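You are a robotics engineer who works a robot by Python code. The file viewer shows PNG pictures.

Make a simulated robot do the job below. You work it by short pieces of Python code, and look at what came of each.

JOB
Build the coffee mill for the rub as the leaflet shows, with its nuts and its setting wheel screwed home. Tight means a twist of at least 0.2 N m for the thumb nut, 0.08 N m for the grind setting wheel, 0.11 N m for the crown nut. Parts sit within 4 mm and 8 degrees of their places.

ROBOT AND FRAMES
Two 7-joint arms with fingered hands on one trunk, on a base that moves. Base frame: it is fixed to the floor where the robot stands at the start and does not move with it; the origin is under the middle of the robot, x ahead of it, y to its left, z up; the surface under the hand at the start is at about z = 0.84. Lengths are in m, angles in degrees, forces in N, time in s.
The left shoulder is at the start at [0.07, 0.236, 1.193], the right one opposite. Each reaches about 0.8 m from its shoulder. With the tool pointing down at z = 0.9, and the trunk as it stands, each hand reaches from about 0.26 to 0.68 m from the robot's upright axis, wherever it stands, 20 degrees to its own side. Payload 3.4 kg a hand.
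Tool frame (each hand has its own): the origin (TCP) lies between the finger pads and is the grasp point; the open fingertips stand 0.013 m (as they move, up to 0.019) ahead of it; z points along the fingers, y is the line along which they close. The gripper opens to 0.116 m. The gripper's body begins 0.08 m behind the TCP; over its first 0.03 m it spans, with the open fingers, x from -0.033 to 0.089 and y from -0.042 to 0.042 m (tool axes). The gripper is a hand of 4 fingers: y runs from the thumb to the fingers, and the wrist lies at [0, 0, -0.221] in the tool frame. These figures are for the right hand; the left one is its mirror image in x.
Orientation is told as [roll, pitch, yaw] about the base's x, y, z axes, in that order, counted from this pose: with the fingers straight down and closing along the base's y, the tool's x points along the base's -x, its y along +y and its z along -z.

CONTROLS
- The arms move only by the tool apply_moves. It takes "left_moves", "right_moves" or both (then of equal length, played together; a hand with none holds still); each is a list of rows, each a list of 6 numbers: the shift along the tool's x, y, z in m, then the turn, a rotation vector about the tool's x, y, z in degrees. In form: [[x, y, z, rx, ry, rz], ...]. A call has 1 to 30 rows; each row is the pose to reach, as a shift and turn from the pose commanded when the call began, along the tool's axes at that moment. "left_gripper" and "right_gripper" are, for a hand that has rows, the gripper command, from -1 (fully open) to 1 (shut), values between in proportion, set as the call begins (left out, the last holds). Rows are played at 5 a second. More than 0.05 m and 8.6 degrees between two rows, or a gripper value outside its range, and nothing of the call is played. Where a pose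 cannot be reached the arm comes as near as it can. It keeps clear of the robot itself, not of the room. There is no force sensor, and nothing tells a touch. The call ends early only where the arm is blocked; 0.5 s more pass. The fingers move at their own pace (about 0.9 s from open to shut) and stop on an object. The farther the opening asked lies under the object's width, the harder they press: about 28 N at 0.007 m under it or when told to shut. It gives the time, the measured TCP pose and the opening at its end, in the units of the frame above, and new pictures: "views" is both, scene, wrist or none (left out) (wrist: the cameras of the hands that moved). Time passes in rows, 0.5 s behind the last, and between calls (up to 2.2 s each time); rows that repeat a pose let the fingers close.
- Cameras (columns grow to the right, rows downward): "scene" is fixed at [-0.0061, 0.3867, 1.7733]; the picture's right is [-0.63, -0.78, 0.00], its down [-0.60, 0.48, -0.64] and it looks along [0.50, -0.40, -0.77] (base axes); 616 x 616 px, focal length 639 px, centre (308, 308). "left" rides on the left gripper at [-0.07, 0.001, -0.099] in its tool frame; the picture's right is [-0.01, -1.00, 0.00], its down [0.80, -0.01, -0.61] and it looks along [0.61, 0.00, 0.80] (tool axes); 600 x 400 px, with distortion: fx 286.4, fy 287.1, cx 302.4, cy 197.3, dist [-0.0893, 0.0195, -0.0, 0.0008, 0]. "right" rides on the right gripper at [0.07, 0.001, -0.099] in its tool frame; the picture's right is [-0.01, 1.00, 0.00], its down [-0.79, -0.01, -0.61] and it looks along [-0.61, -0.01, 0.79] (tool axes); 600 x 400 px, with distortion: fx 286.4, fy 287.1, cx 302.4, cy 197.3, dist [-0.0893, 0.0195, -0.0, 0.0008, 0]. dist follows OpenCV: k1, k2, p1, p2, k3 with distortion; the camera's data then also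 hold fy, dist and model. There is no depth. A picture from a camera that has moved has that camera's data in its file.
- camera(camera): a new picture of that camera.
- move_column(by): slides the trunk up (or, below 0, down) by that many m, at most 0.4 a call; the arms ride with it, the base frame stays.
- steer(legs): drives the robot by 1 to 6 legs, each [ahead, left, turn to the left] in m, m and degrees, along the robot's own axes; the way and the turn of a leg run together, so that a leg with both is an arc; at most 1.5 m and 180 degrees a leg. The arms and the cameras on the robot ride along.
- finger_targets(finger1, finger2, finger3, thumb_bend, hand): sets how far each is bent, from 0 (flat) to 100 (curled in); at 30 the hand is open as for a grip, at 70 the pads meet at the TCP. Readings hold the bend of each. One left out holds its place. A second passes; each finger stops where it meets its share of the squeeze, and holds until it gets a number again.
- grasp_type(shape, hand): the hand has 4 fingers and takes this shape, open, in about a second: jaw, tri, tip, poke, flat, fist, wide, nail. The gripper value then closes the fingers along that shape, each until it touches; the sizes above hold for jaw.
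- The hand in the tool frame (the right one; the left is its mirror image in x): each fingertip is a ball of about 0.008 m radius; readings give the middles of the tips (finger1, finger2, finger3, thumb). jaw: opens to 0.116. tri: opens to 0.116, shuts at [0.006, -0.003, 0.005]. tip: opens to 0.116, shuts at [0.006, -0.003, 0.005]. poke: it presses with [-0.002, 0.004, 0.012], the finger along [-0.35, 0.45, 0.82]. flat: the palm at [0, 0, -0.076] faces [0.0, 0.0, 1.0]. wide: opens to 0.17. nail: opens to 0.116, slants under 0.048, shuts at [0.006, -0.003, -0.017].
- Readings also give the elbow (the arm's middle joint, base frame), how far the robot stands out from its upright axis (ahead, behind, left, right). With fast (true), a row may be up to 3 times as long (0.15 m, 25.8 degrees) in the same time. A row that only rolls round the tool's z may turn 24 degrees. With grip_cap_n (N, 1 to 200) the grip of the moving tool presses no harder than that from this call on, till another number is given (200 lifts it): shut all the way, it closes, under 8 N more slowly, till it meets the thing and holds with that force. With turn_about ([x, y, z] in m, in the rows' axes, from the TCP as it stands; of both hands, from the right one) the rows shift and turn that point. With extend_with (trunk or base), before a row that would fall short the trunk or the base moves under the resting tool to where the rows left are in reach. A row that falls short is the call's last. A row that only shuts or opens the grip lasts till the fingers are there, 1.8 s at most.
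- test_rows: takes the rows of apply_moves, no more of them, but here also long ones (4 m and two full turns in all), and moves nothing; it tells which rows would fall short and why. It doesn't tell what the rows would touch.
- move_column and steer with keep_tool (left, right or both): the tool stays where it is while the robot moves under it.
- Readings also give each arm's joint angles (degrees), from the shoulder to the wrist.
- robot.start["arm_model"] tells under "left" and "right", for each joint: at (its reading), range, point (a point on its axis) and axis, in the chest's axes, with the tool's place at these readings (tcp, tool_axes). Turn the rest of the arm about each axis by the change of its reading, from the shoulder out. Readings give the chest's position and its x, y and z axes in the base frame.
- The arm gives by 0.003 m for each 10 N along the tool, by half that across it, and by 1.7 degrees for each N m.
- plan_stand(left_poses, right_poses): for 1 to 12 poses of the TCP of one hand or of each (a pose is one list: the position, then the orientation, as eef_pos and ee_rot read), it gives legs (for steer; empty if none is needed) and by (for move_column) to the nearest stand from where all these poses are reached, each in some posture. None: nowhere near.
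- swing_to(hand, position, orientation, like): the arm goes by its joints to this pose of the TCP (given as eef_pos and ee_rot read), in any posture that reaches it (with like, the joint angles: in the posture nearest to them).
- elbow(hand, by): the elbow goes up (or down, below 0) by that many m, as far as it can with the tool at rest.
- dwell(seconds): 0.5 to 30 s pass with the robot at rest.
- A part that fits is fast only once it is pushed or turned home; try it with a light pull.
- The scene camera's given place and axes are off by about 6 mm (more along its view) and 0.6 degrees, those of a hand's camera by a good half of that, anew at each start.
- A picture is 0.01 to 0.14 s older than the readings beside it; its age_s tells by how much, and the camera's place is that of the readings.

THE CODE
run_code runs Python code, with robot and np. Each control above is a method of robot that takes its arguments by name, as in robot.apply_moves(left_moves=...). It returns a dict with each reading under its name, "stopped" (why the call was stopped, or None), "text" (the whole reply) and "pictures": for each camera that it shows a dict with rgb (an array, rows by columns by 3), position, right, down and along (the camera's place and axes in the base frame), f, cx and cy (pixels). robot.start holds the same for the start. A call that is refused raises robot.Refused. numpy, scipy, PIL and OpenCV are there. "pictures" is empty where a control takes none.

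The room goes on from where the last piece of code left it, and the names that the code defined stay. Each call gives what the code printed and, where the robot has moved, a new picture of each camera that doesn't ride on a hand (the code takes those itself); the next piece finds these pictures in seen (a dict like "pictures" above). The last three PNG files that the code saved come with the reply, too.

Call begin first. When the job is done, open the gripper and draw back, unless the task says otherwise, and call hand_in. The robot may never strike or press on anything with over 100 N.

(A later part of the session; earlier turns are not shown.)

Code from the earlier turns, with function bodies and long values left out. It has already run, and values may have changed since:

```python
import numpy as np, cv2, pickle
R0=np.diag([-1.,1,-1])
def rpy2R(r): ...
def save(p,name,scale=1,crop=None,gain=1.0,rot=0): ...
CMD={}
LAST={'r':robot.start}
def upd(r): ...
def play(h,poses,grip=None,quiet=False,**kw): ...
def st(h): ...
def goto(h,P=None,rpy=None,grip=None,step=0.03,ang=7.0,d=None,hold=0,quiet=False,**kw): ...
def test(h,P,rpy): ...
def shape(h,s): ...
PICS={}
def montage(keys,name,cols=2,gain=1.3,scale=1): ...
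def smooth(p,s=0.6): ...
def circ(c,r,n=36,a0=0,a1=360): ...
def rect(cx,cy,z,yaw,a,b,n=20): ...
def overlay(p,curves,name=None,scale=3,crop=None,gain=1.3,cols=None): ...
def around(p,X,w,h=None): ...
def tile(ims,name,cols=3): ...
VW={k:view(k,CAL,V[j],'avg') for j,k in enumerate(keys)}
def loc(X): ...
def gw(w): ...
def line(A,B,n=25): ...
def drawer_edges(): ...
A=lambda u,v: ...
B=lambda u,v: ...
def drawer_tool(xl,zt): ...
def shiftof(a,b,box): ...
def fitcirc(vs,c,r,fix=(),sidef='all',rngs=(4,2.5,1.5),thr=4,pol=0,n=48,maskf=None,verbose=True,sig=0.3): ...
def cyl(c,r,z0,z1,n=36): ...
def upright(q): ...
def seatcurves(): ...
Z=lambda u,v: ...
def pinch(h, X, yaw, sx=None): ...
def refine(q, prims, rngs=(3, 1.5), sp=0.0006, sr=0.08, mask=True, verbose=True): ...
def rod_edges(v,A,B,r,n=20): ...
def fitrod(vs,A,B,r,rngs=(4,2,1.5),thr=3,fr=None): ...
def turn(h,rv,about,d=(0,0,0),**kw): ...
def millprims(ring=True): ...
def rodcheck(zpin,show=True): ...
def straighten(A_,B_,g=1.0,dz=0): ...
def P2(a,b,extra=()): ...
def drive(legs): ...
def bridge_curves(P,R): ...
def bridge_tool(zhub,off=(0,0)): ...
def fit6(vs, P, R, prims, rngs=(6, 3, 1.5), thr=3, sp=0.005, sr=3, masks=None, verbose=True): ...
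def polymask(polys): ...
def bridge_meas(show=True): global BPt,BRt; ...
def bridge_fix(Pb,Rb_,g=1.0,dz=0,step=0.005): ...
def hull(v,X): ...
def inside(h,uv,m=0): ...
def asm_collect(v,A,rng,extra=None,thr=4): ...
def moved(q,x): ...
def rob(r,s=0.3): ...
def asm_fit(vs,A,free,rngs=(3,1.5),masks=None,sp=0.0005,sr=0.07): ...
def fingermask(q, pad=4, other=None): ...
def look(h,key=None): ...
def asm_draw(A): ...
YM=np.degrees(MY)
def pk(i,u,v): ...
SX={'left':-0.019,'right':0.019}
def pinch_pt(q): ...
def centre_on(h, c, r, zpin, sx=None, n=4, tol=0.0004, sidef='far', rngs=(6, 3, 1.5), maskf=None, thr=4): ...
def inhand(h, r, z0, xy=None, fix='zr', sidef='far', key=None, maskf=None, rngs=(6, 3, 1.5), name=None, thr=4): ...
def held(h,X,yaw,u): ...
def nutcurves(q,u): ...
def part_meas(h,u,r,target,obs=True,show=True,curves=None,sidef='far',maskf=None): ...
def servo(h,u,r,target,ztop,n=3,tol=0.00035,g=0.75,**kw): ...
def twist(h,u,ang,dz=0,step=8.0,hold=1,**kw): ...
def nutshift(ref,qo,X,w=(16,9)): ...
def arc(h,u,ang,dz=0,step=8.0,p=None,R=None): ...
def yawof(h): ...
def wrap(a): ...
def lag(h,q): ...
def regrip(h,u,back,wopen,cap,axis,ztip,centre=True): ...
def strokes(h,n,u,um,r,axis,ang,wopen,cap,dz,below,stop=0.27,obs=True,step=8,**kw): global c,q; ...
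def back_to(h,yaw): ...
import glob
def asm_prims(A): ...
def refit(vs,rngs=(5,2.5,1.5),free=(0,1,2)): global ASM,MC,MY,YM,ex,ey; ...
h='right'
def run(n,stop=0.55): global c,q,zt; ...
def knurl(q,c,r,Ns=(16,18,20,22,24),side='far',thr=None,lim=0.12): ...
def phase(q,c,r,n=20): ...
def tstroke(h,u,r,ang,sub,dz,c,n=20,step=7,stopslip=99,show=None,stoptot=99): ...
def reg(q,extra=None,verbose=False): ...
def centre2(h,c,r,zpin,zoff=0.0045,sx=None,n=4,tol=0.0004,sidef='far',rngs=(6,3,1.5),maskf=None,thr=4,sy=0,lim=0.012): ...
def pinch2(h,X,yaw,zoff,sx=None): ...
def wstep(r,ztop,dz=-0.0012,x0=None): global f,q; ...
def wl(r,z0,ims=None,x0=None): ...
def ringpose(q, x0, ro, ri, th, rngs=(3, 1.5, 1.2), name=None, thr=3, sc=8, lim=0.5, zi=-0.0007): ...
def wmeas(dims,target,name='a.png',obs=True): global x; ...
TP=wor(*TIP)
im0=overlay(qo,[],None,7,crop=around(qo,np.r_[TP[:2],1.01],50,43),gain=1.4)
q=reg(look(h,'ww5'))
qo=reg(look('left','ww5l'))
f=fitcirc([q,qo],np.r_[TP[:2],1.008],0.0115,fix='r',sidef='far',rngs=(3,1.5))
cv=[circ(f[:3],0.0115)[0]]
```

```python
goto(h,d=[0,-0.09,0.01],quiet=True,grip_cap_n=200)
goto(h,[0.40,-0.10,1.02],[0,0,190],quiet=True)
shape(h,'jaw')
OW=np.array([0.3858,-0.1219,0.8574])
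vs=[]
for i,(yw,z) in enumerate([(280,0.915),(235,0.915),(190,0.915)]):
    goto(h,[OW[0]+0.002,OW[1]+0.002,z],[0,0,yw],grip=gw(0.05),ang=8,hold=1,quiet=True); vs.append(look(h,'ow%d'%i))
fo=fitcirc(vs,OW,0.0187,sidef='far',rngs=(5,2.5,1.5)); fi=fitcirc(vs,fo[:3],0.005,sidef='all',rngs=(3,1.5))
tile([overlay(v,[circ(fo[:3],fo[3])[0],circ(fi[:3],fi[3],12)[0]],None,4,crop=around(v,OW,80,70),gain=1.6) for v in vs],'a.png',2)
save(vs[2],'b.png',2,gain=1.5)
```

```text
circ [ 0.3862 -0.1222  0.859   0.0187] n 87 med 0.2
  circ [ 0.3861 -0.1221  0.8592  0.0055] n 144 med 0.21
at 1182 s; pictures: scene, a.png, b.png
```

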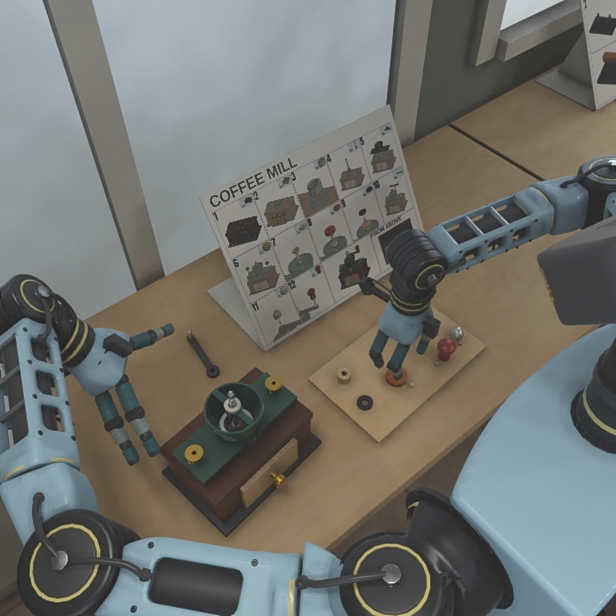

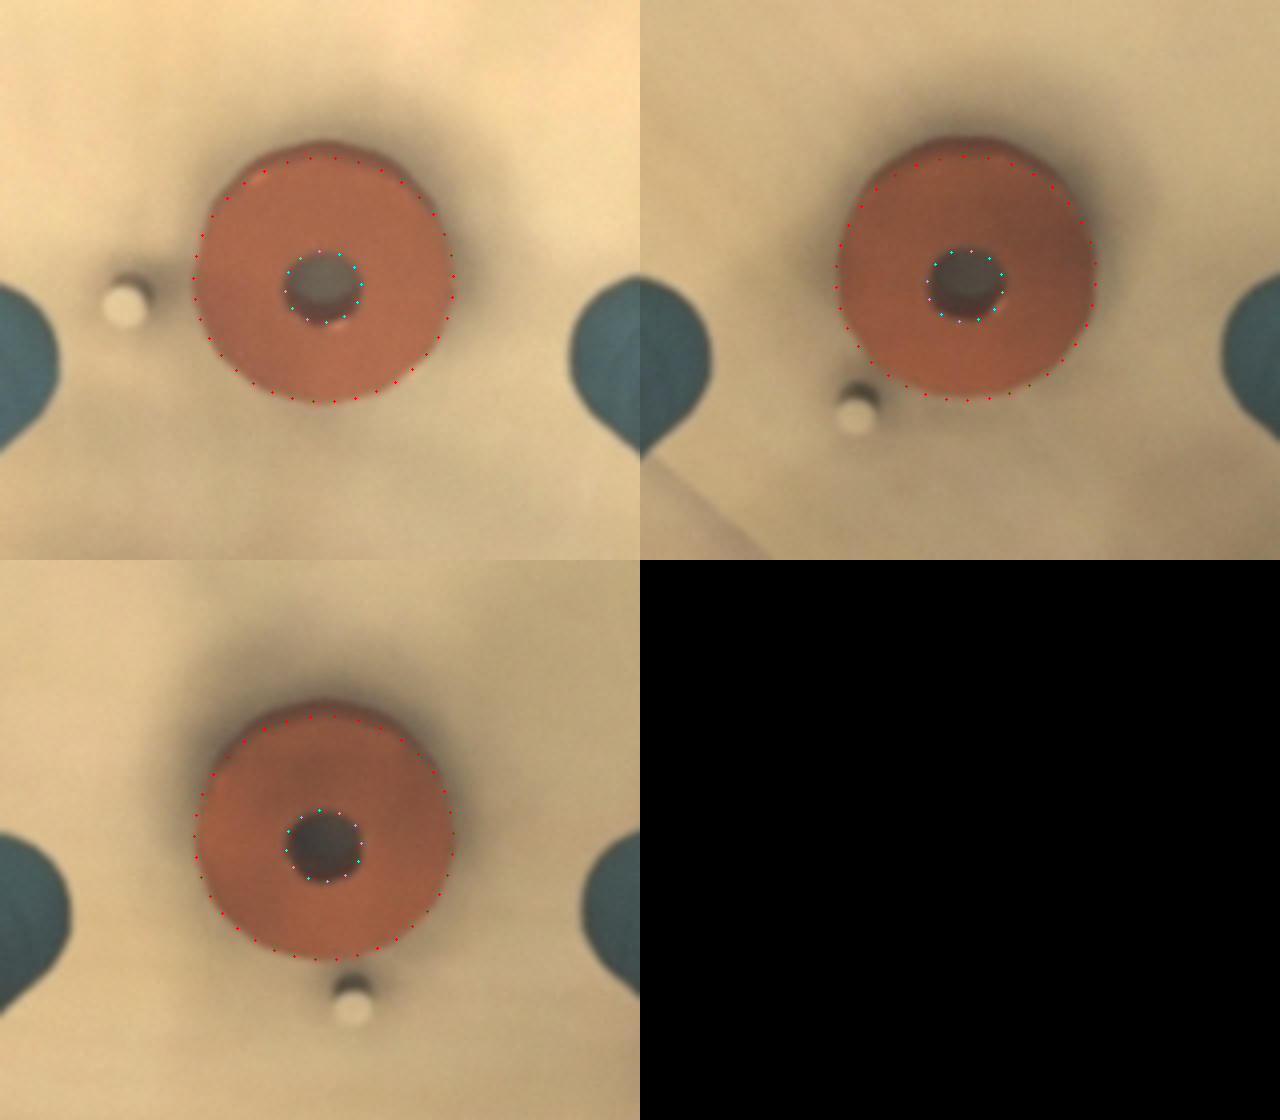

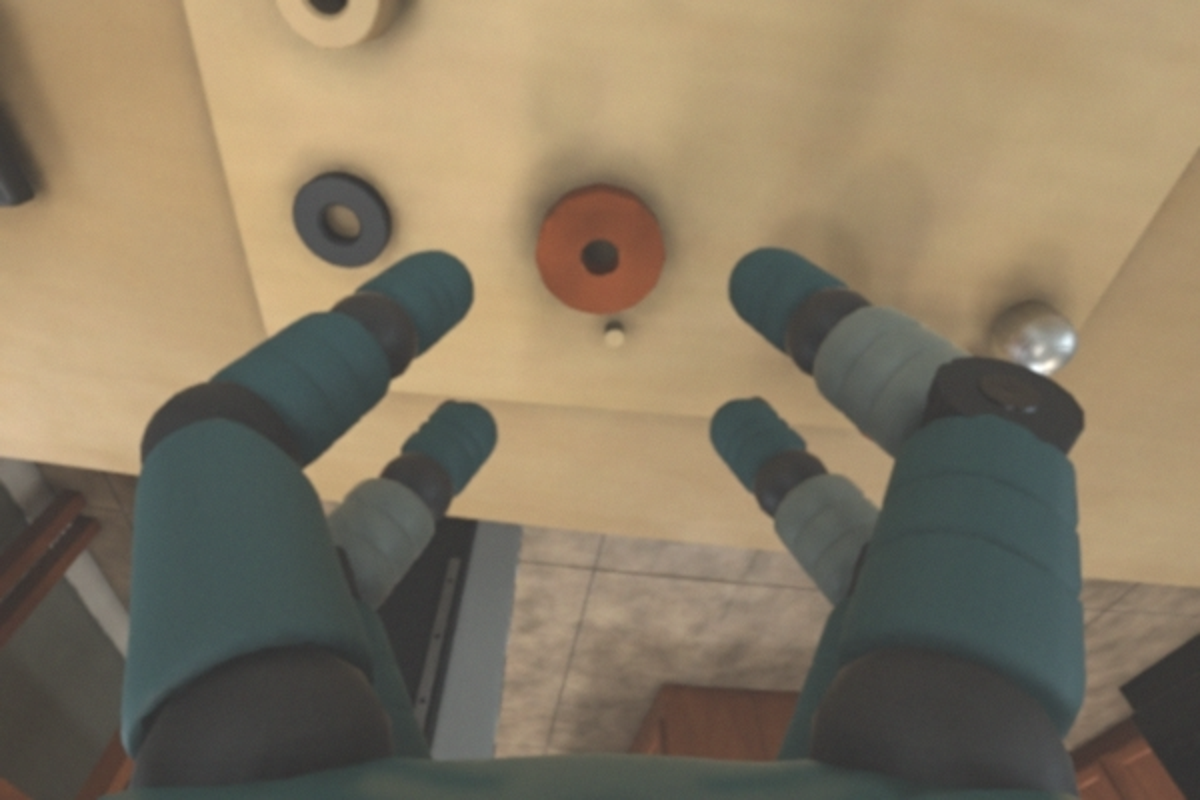

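```python
OW=np.array([0.3862,-0.1222,0.8585]); rO=0.0187
goto(h,[OW[0]+0.002,OW[1]+0.002,0.878],[0,0,198],grip=gw(0.042),hold=1,quiet=True,step=0.015)
q,f=centre2(h,OW,rO,0.872,sx=0,n=3,sidef='all')
goto(h,d=[0,0,-0.011],step=0.005,hold=1,quiet=True)
q,f=centre2(h,OW,rO,0.8585,sx=0,n=4,sidef='all')
for k in range(3):
    l=wstep(rO,0.8585,dz=-0.001,x0=0)
    if q['T'][0][2]<0.8619: break
overlay(upright(q),[circ(f[:3],rO)[0]],'a.png',4,crop=(150,100,450,310),gain=1.6)
```

```text
centre err mm [ 0.8  1.2 -4. ] circle off [-0.1  0.6]
  centre err mm [ 0.2  0.7 -1.8] circle off [-0.4  0.1]
  centre err mm [ 0.2 -0.4  0.1] circle off [-0.3  0.4]
  centre err mm [-0.2 -0.4 -2.7] circle off [-1.1  0.5]
  centre err mm [-0.4  0.3 -1. ] circle off [0.1 0.3]
  centre err mm [-0.1  0.  -0.5] circle off [-0.   0.3]
cmd 0.8604 tool 0.8624 lag 2.0 part [ 1.7  0.8 -5.4] tips [4.1 4.  4.9 5.7] [ 29.9  29.  -28.7 -28.4]
cmd 0.8594 tool 0.8617 lag 2.4 part [ 1.3  1.2 -4.5] tips [4.1 4.  4.9 5.7] [ 29.9  29.  -28.7 -28.4]
at 1187 s; pictures: scene, a.png
```

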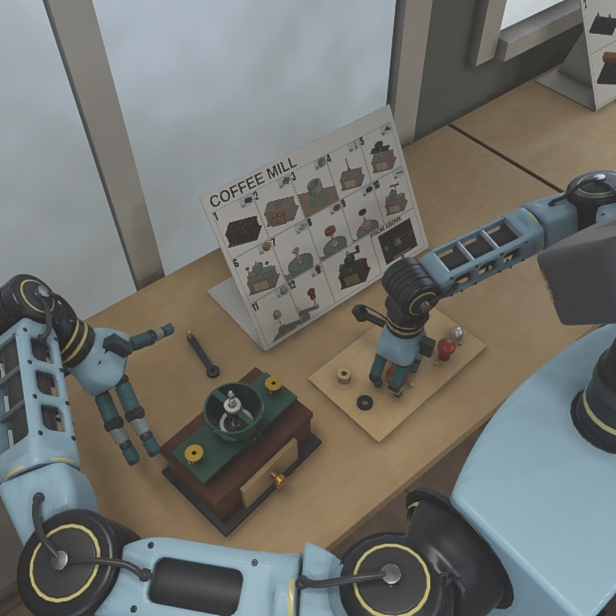

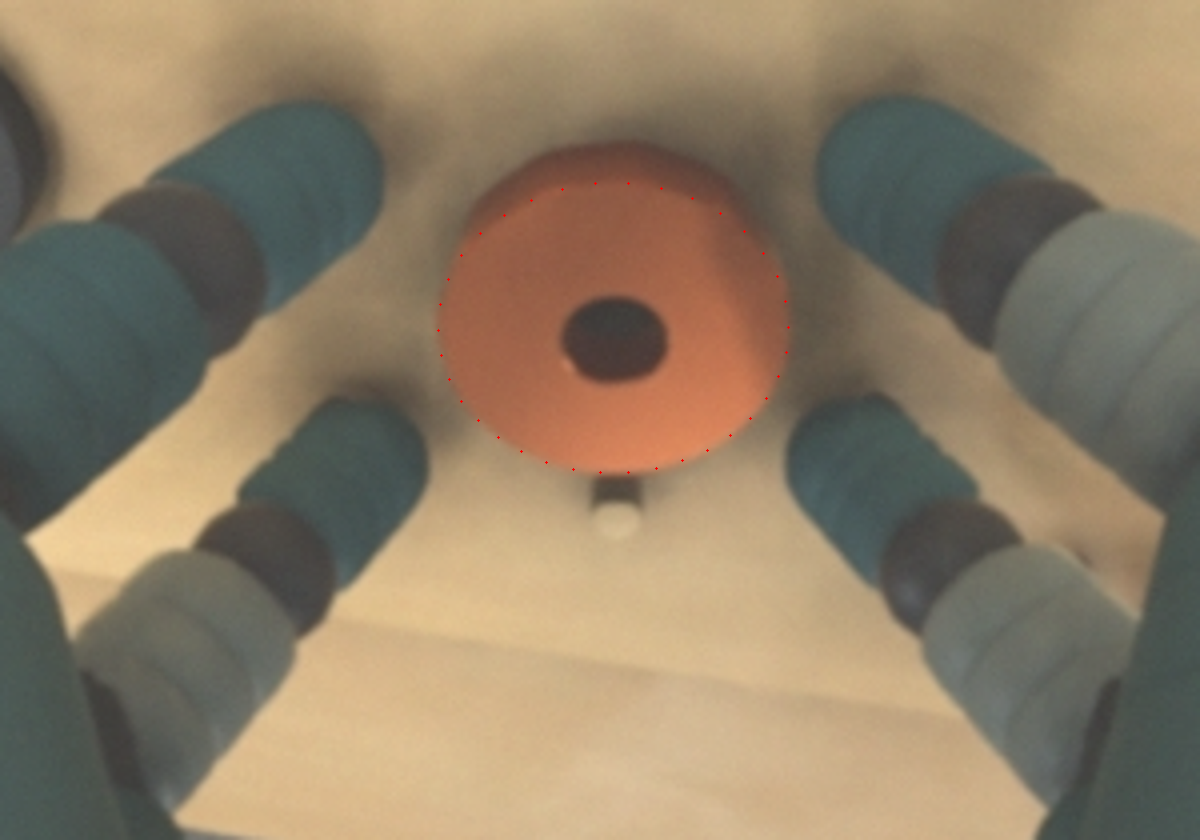

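```python
def wl(r,z0,ims=None,x0=None,crop=(220,90,380,230),mf=0.45):
    q=look(h); uq=upright(q)
    f=fitcirc([uq],[-SX[h] if x0 is None else x0,0,z0],r,fix='r',sidef='all',verbose=False,rngs=(6,3,1.5),maskf=(lambda N:np.abs(N[:,0])>mf) if mf else None)
    print('cmd',round(CMD[h][0][2],4),'tool',round(q['T'][0][2],4),'part',np.round(f[:3]*1000,1),'world z',round(q['T'][0][2]+f[2],4),'tips z',np.round(q['tips'][:,2]*1000,1),'y',np.round(q['tips'][:,1]*1000,1))
    if ims is not None: ims.append(overlay(uq,[circ(f[:3],r)[0]],None,3,crop=crop,gain=1.6))
    return f
ims=[]; cr=(220,110,380,250)
goto(h,grip=1,hold=12,grip_cap_n=8,quiet=True); f=wl(rO,-0.0045,ims,0.0005,cr,0)
for k in range(4):
    goto(h,d=[0,0,0.002],hold=0,quiet=True); f=wl(rO,f[2],ims,0.0005,cr,0)
upd(robot.dwell(seconds=3)); f=wl(rO,f[2],ims,0.0005,cr,0)
tile(ims,'a.png',3)
```

```text
cmd 0.8594 tool 0.8617 part [ 0.6  0.6 -3.7] world z 0.858 tips z [3.9 4.4 3.8 3.5] y [ 15.7  15.7 -16.  -14.3]
cmd 0.8614 tool 0.8617 part [ 1.   0.4 -4.2] world z 0.8575 tips z [3.9 4.4 3.8 3.5] y [ 15.7  15.7 -16.  -14.3]
cmd 0.8634 tool 0.8647 part [ 1.8  1.  -5.2] world z 0.8596 tips z [3.9 4.4 3.8 3.5] y [ 15.7  15.7 -16.  -14.3]
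cmd 0.8654 tool 0.8669 part [ 1.5  0.9 -4.7] world z 0.8621 tips z [3.9 4.4 3.8 3.5] y [ 15.7  15.7 -16.  -14.3]
cmd 0.8674 tool 0.8685 part [ 1.5  0.9 -4.8] world z 0.8637 tips z [3.9 4.4 3.8 3.5] y [ 15.7  15.7 -16.  -14.3]
cmd 0.8674 tool 0.8684 part [ 1.4  0.9 -4.6] world z 0.8638 tips z [3.9 4.4 3.8 3.5] y [ 15.7  15.7 -16.  -14.3]
at 1195 s; pictures: scene, a.png
```

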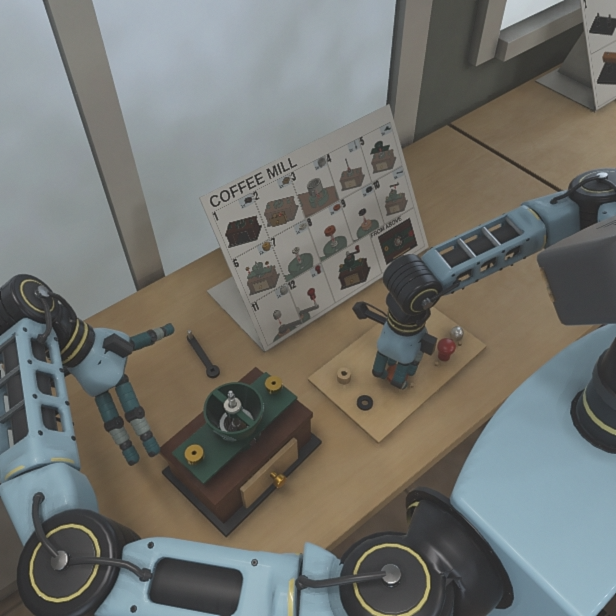

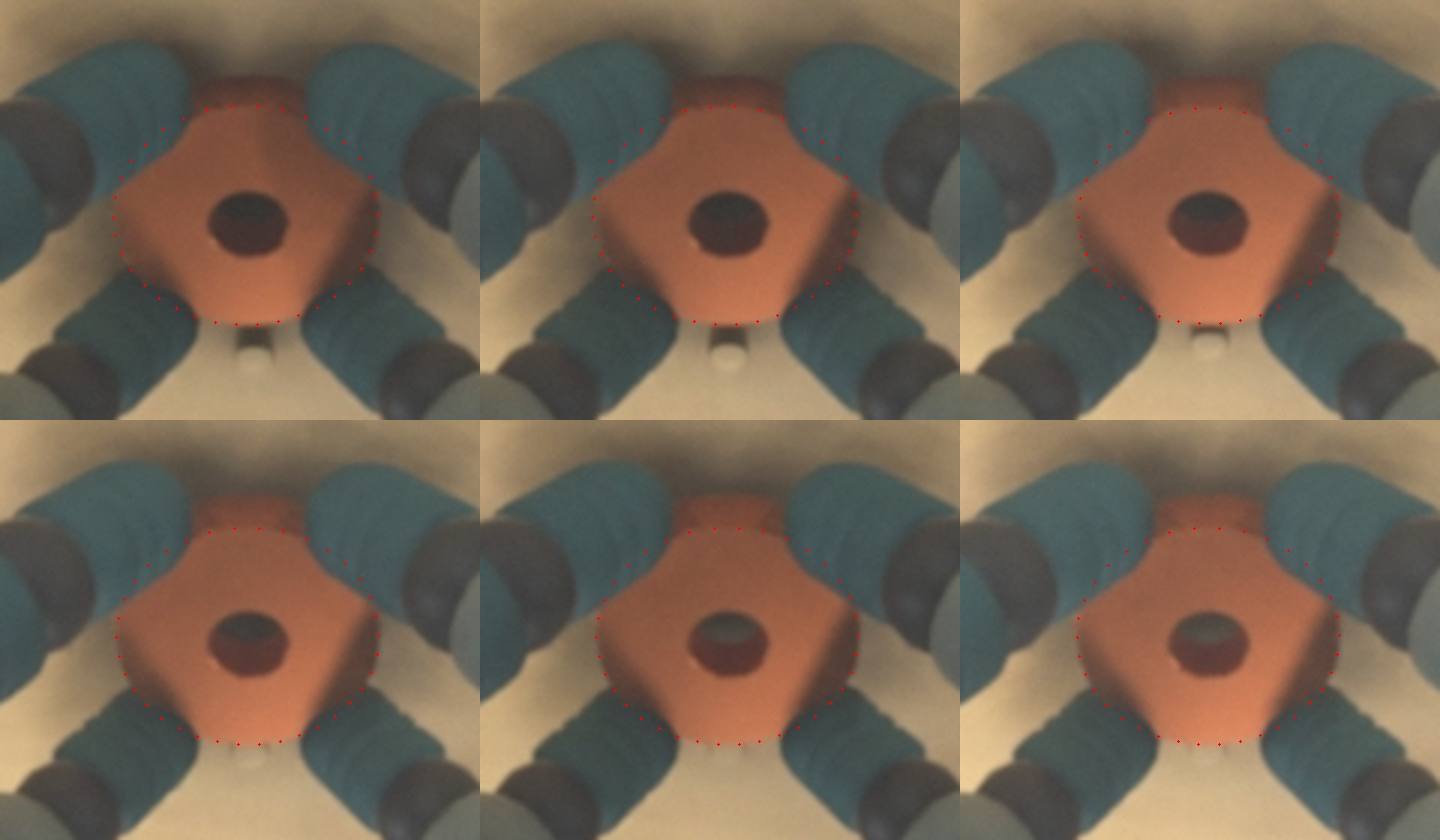

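```python
def omeas(target,z0=None,name='a.png',obs=True,r=rO,rh=0.0055):
    global uo
    q=look(h,'om'); uq=upright(q)
    im=smooth(uq)
    f=fitcirc([uq],uo,r,fix='zr',sidef='all',rngs=(2.5,1.5),verbose=False,maskf=lambda N:(np.abs(N[:,0])>0.93)|(np.abs(N[:,1])>0.93))
    q=reg(q); tp,tR=q['T']; c=tp+tR@R0@f[:3]
    s='   in hand '+str(np.round(f[:3]*1000,1))+' top-target '+str(np.round((loc(c)-loc(target))*1000,1))+' z %.4f tool %.4f cmd %.4f'%(c[2],tp[2],CMD[h][0][2])+' lag '+str(np.round(lag(h,q),2))
    print(s)
    cv=[circ(c,r)[0],line(np.r_[target[:2],1.003],np.r_[target[:2],1.06],24),circ(target,0.0022,12)[0],circ(c,rh,16)[0]]
    ims=[overlay(q,cv,None,5,crop=around(q,c,70,60),gain=1.5)]
    if obs:
        qo=reg(look('left' if h=='right' else 'right','omo')); ims.append(overlay(qo,cv[:3],None,7,crop=around(qo,np.r_[c[:2],c[2]-0.008],50,43),gain=1.4))
    tile(ims,name,2); return c
uo=np.array([0.0004,0.0009,-0.0033])
goto(h,d=[0,0,0.2],step=0.025,quiet=True)
P,R=held(h,np.r_[TP[:2],1.058],YM+315,uo)
test(h,P,rpy2R([0,0,260]))
goto(h,P+[0,-0.07,0.006],R,step=0.025,ang=8,quiet=True)
goto(h,P+[0.003,0.003,-0.002],R,step=0.02,hold=1)
c=omeas(TP)
for k in range(2):
    goto(h,d=np.r_[(TP-c)[:2]*0.75,(1.055-c[2])*0.7],hold=1,quiet=True); c=omeas(TP)
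```

```text
every row is in reach
right fingertips at the last pose, as now bent (base frame): [[0.447, 0.183, 1.059], [0.441, 0.146, 1.059], [0.411, 0.151, 1.059], [0.418, 0.188, 1.059]]
right t 1203.0 pos [0.4326 0.1706 1.0604] rot [-0.2, -0.1, -37.2] dp_mm [-2.6 -2.2  1.1] drot [-0.2  0.   0.1] w 0.0155 q [96.0, -21.6, -81.9, 50.4, -89.7, 98.0, -160.4]
   in hand [ 0.1  1.  -3.3] top-target [ 0.6  0.4 17.3] z 1.0567 tool 1.0600 cmd 1.0593 lag [-0.15 -0.02  0.04]
   in hand [ 0.2  0.8 -3.3] top-target [-0.9  0.4 16.7] z 1.0560 tool 1.0593 cmd 1.0581 lag [-0.08 -0.13  0.14]
   in hand [ 0.2  0.9 -3.3] top-target [ 0.6  0.  16.8] z 1.0561 tool 1.0594 cmd 1.0574 lag [-0.09 -0.08  0.11]
at 1206 s; pictures: scene, a.png
```

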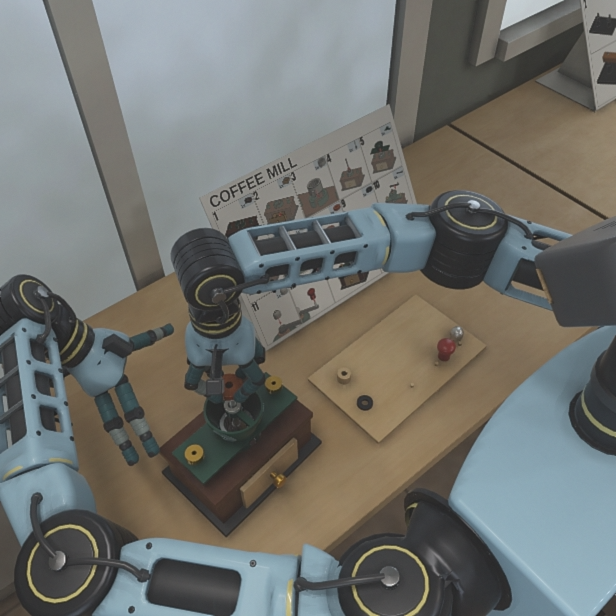

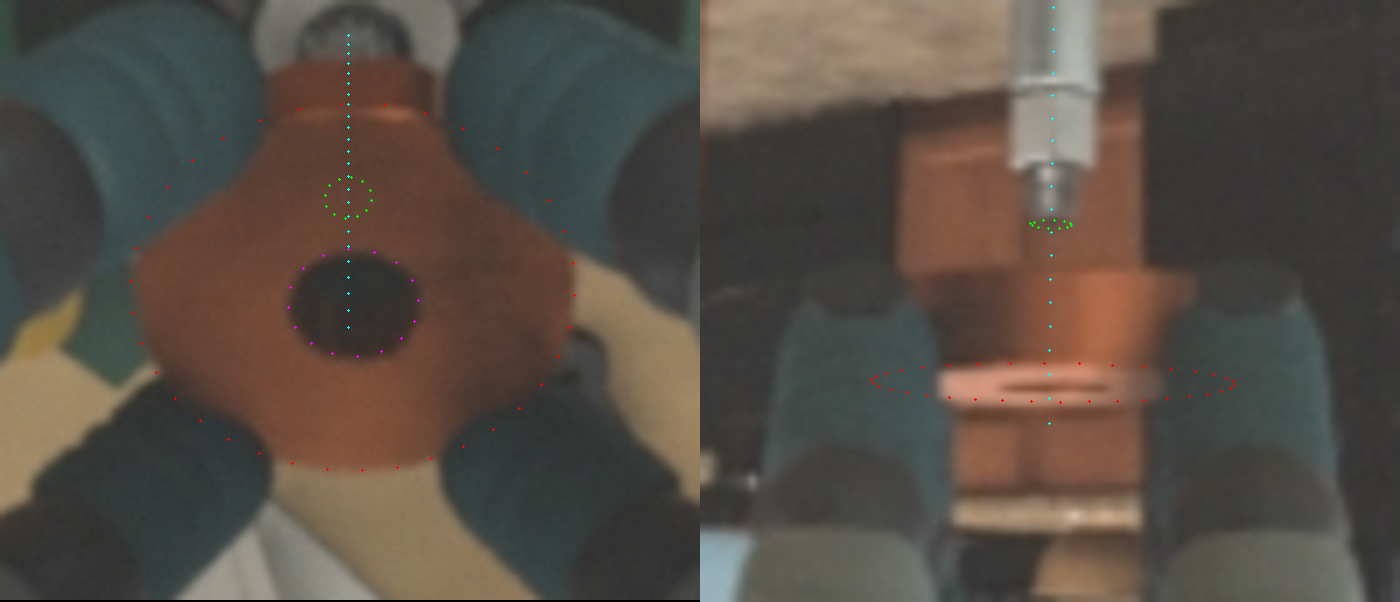

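```python
for dz in(-0.005,-0.005,-0.004,-0.004,-0.003,-0.002,-0.002):
    goto(h,d=np.r_[(TP-c)[:2]*0.5,dz],step=0.003,hold=0,quiet=True); c=omeas(TP)
    if c[2]-uo[2]-CMD[h][0][2]>0.0038: break
```

```text
in hand [ 0.2  0.9 -3.3] top-target [-0.6  0.1 11.5] z 1.0508 tool 1.0541 cmd 1.0524 lag [-0.07 -0.09  0.14]
   in hand [ 0.2  1.1 -3.3] top-target [-0.7 -0.2  6.6] z 1.0459 tool 1.0492 cmd 1.0474 lag [-0.07 -0.05  0.11]
   in hand [ 0.2  1.2 -3.3] top-target [-0.3 -0.4  2.8] z 1.0421 tool 1.0454 cmd 1.0434 lag [-0.1  -0.09  0.14]
   in hand [ 0.3  1.1 -3.3] top-target [ 0.3 -0.8 -1.3] z 1.0380 tool 1.0413 cmd 1.0394 lag [-0.09 -0.08  0.12]
   in hand [ 0.4  1.1 -3.3] top-target [ 0.9  0.4 -4.4] z 1.0349 tool 1.0382 cmd 1.0364 lag [-0.14 -0.03  0.16]
   in hand [ 0.4  1.1 -3.3] top-target [-0.4  0.2 -6.4] z 1.0329 tool 1.0362 cmd 1.0344 lag [-0.07 -0.09  0.12]
   in hand [ 0.4  1.  -3.3] top-target [-0.2  0.2 -8.3] z 1.0311 tool 1.0344 cmd 1.0324 lag [-0.11 -0.08  0.14]
at 1212 s; pictures: scene, a.png
```

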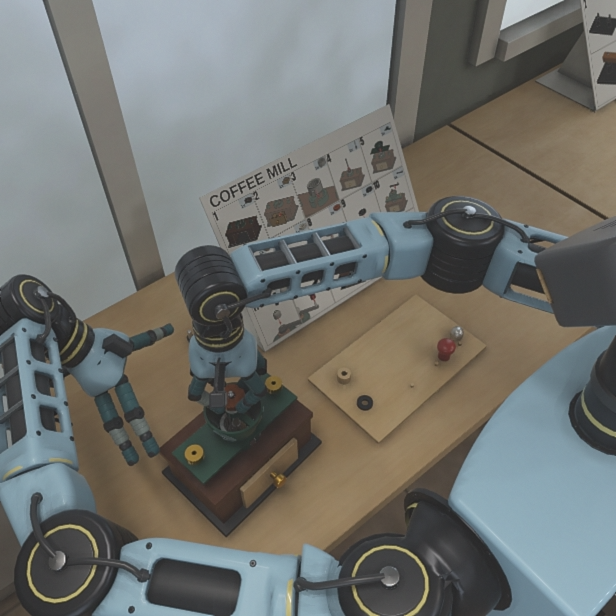

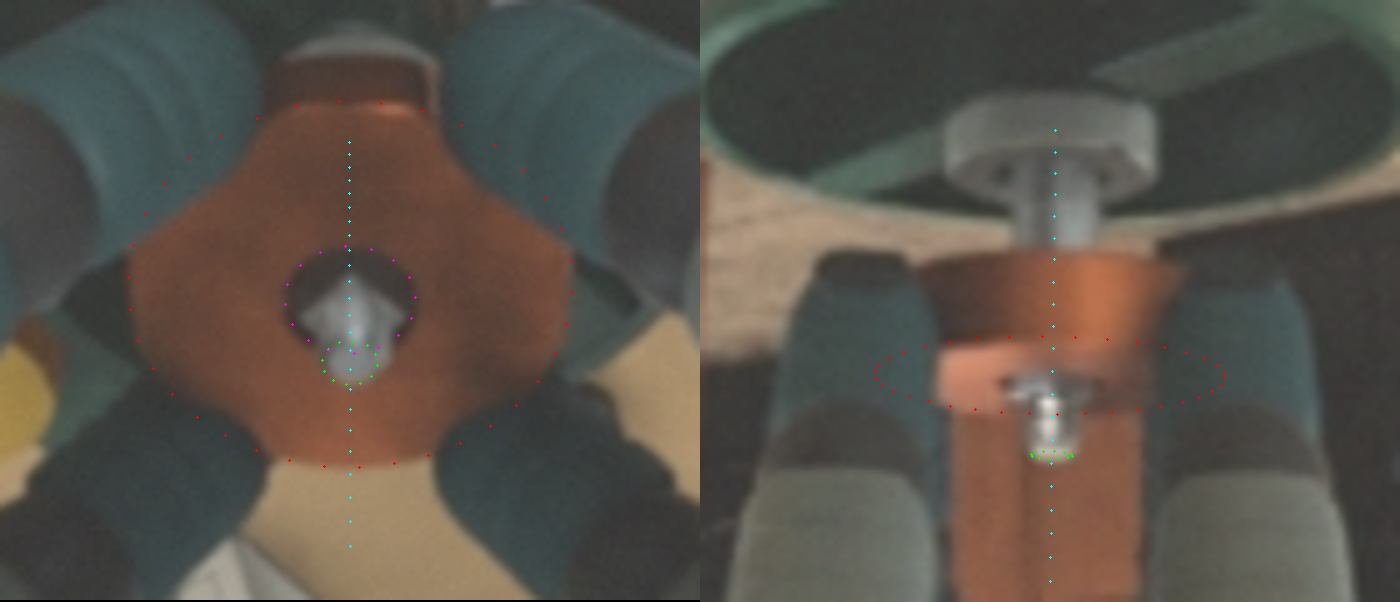

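```python
for dz in[-0.002]*7:
    goto(h,d=np.r_[(TP-c)[:2]*0.3,dz],step=0.003,hold=0,quiet=True); c=omeas(TP)
    if c[2]-uo[2]-CMD[h][0][2]>0.0034: break
```

```text
in hand [ 0.4  1.  -3.3] top-target [  0.    0.1 -10.4] z 1.0289 tool 1.0322 cmd 1.0304 lag [-0.09 -0.06  0.1 ]
   in hand [ 0.4  1.  -3.3] top-target [ -0.5  -0.7 -12.3] z 1.0270 tool 1.0303 cmd 1.0284 lag [-0.09 -0.1   0.14]
   in hand [ 0.5  1.  -3.3] top-target [ -0.3  -0.9 -14.6] z 1.0247 tool 1.0280 cmd 1.0264 lag [-0.08 -0.12  0.16]
   in hand [ 0.5  1.  -3.3] top-target [ -0.4  -0.5 -16.3] z 1.0230 tool 1.0263 cmd 1.0244 lag [-0.12 -0.12  0.17]
   in hand [ 0.8  1.  -3.3] top-target [  0.1  -0.1 -16.5] z 1.0228 tool 1.0261 cmd 1.0224 lag [-0.16 -0.1   0.1 ]
at 1217 s; pictures: scene, a.png
```

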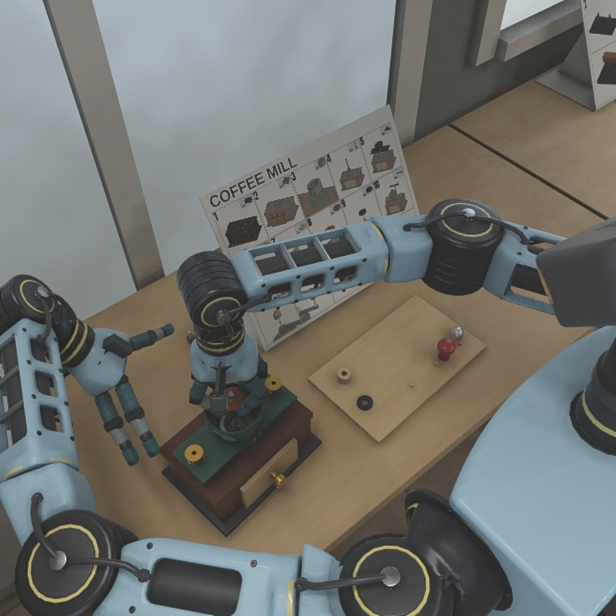

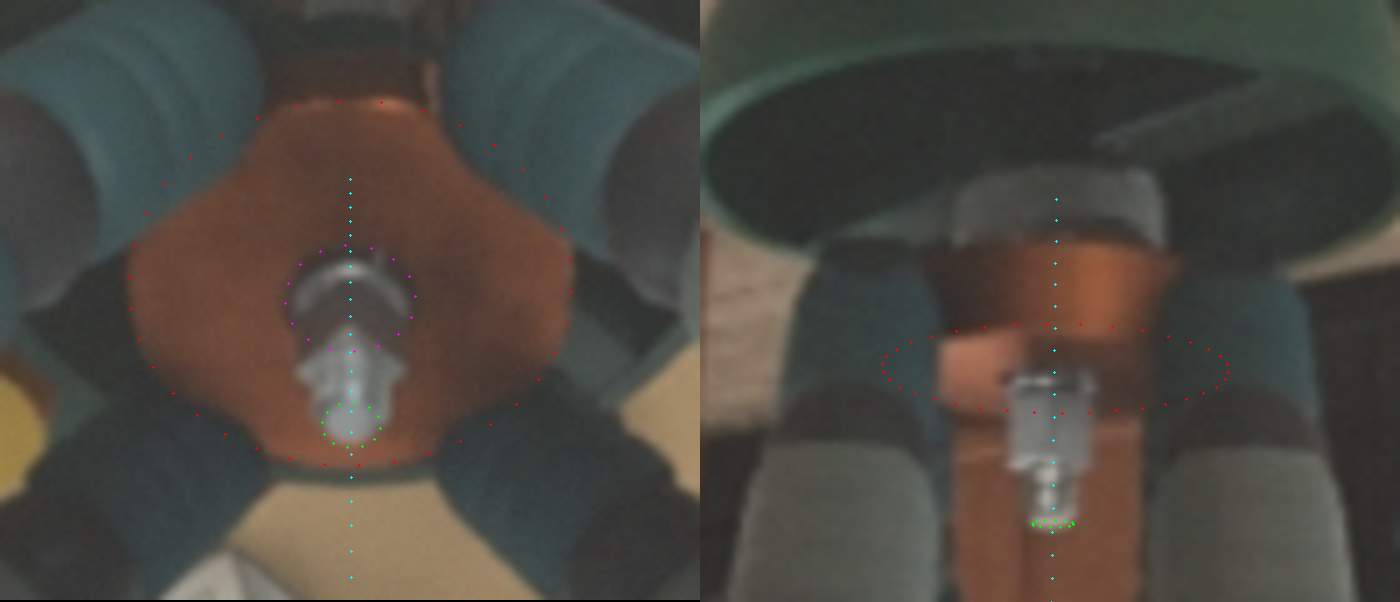

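```python
uo=np.array([0.0003,0.001,-0.003])
twist(h,uo,-45,dz=0.0003,step=7.5); c=omeas(TP,name='b.png')
twist(h,uo,-45,dz=0,step=7.5); c=omeas(TP)
```

```text
in hand [ 0.7  0.5 -3. ] top-target [ -0.3  -0.5 -16.5] z 1.0228 tool 1.0258 cmd 1.0227 lag [-0.06 -0.11 -0.09]
   in hand [ 0.4  1.  -3. ] top-target [  0.4   0.1 -16.4] z 1.0229 tool 1.0259 cmd 1.0227 lag [-0.19 -0.04  0.26]
at 1221 s; pictures: scene, b.png, a.png
```

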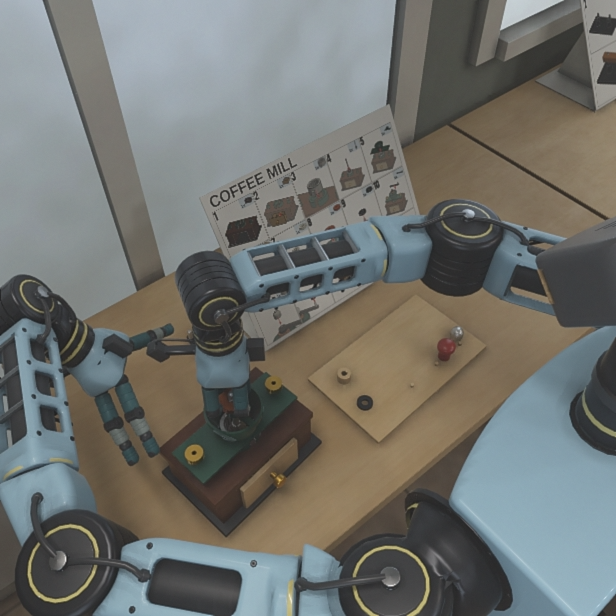

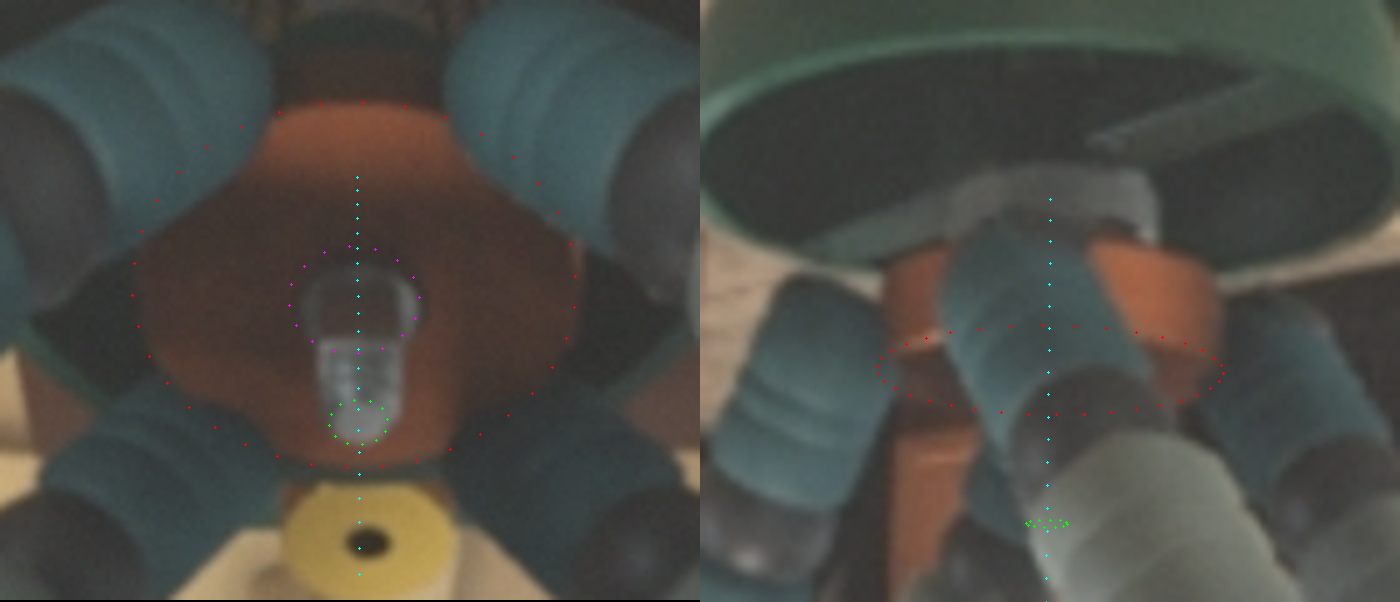

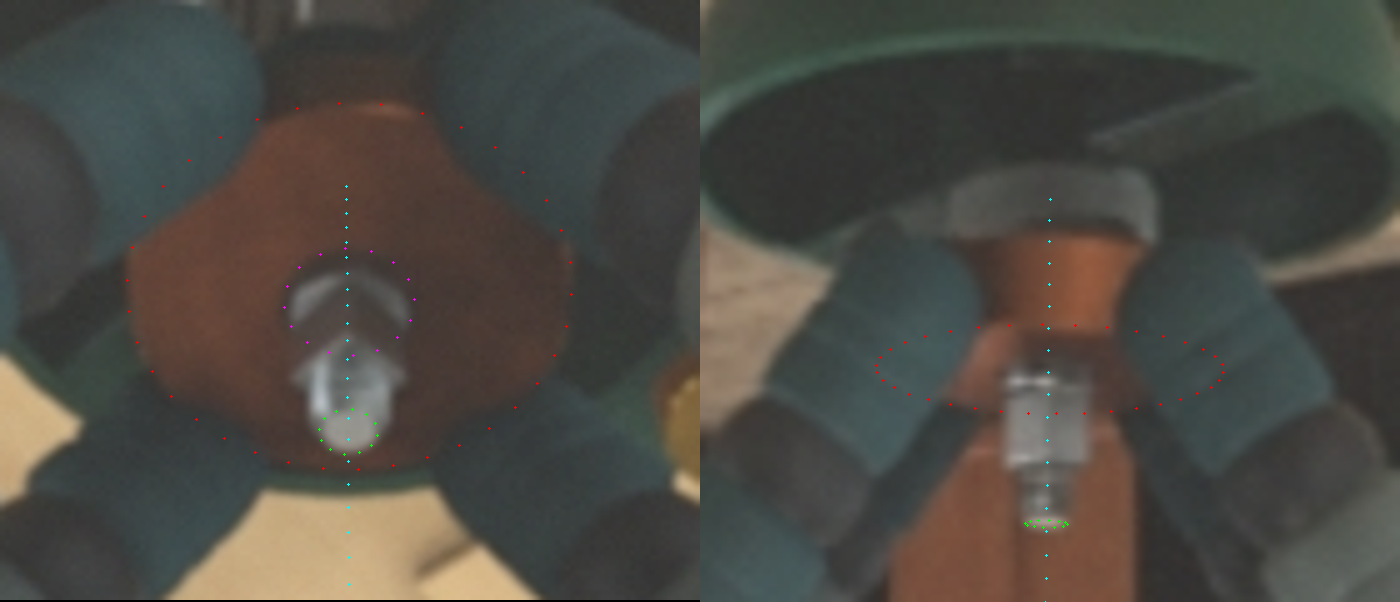

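```python
for k in range(5):
    twist(h,uo,-45,dz=(0.0002 if k<2 else -0.00015),step=15); c=omeas(TP); print('  yaw',round(yawof(h),1),'q',LAST['r'][h+'_joint angles'])
    if LAST.get('bad'): break
```

```text
in hand [ 0.4  0.9 -3. ] top-target [  0.3   0.1 -16.5] z 1.0228 tool 1.0258 cmd 1.0229 lag [-0.05  0.19  0.01]
  yaw -172.3 q [92.8, -20.9, -85.4, 51.8, -90.2, 94.3, -24.9]
   in hand [ 0.2  0.9 -3. ] top-target [  0.7   0.5 -16.9] z 1.0224 tool 1.0254 cmd 1.0231 lag [ 0.06  0.25 -0.07]
  yaw 142.7 q [92.4, -21.2, -84.3, 51.3, -91.2, 95.0, 19.8]
   in hand [ 0.4  0.5 -3. ] top-target [  0.7   0.5 -17.2] z 1.0222 tool 1.0251 cmd 1.0230 lag [ 0.05  0.2  -0.1 ]
  yaw 97.7 q [92.5, -20.9, -84.5, 51.6, -90.9, 94.9, 65.0]
   in hand [ 1.6  0.8 -3. ] top-target [  1.3   1.2 -17.5] z 1.0218 tool 1.0248 cmd 1.0228 lag [-0.13  0.18  0.2 ]
  yaw 52.7 q [92.7, -20.9, -84.8, 51.7, -90.7, 94.9, 109.8]
   in hand [ 0.6  0.9 -3. ] top-target [ -0.4   0.1 -17.2] z 1.0222 tool 1.0252 cmd 1.0227 lag [-0.11 -0.09  0.22]
  yaw 7.7 q [90.6, -20.6, -82.7, 52.8, -94.1, 95.9, 155.3]
at 1228 s; pictures: scene, a.png
```

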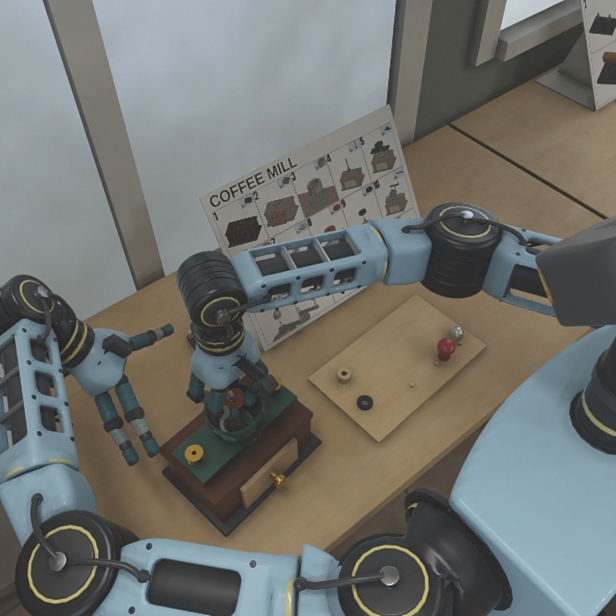

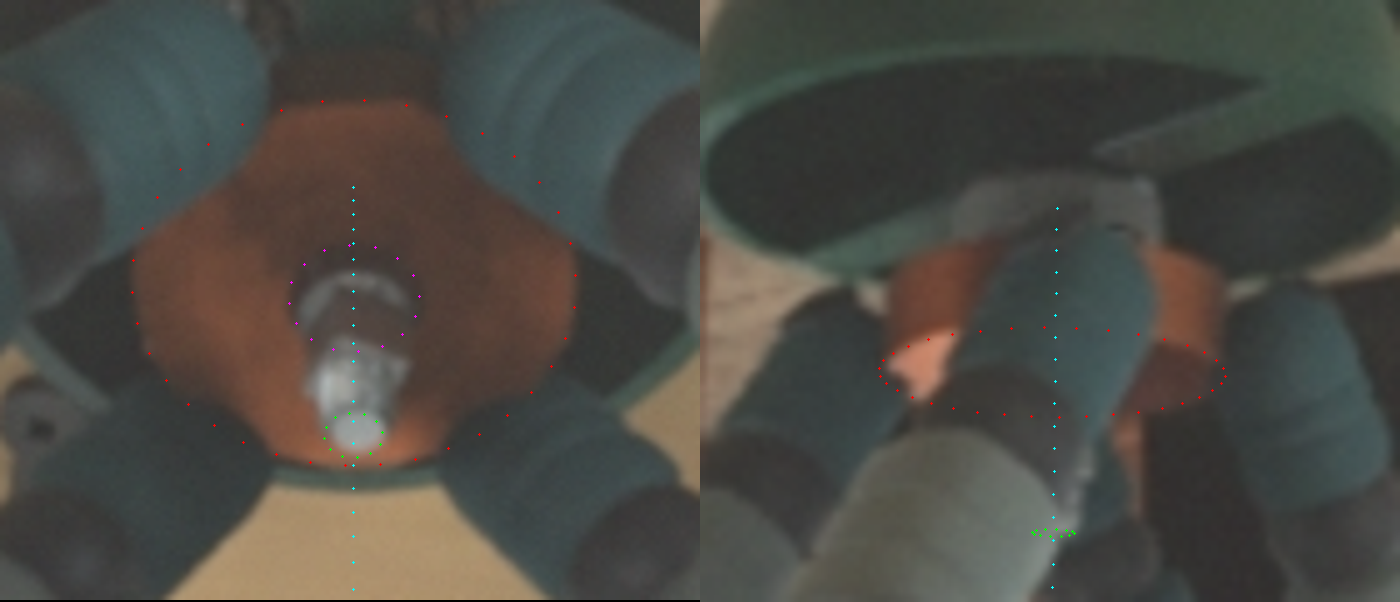

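```python
def sq(c,ang,a=0.0033,z=1.0333,n=6): return rect(c[0],c[1],z,np.radians(ang),a,a,n=n)[0]
def rewind(yaw_to,w=0.043,u=None,lift=0):
    u=uo if u is None else u
    a=arc(h,u,(yaw_to-yawof(h))%360,step=20)
    play(h,[CMD[h]]*4+a+[a[-1]],grip=gw(w),quiet=True)
ims=[]; vs=[]
for yw in(YM+90,YM+180,YM+225,YM+315):
    rewind(yw); q=reg(look(h)); vs.append(q)
    ims.append(overlay(q,[sq(TP,YM-21),sq(TP,YM-21,z=1.0245,n=3)],None,14,crop=around(q,np.r_[TP[:2],1.031],24,24),gain=2.2))
tile(ims,'a.png',2)
qo=reg(look('left'))
f=fitcirc(vs+[qo],np.r_[TP[:2],1.022],rO,fix='r',sidef='all',rngs=(3,1.5),maskf=None); print(loc(f[:3]))
tile([overlay(v,[circ(f[:3],rO)[0]],None,6,crop=around(v,f[:3],56,44),gain=1.6) for v in(vs[-1],qo)],'b.png',2)
```

```text
circ [0.4333 0.1702 1.0223 0.0187] n 145 med 0.33
[ 0.0006 -0.0005  1.0223]
at 1238 s; pictures: scene, a.png, b.png
```

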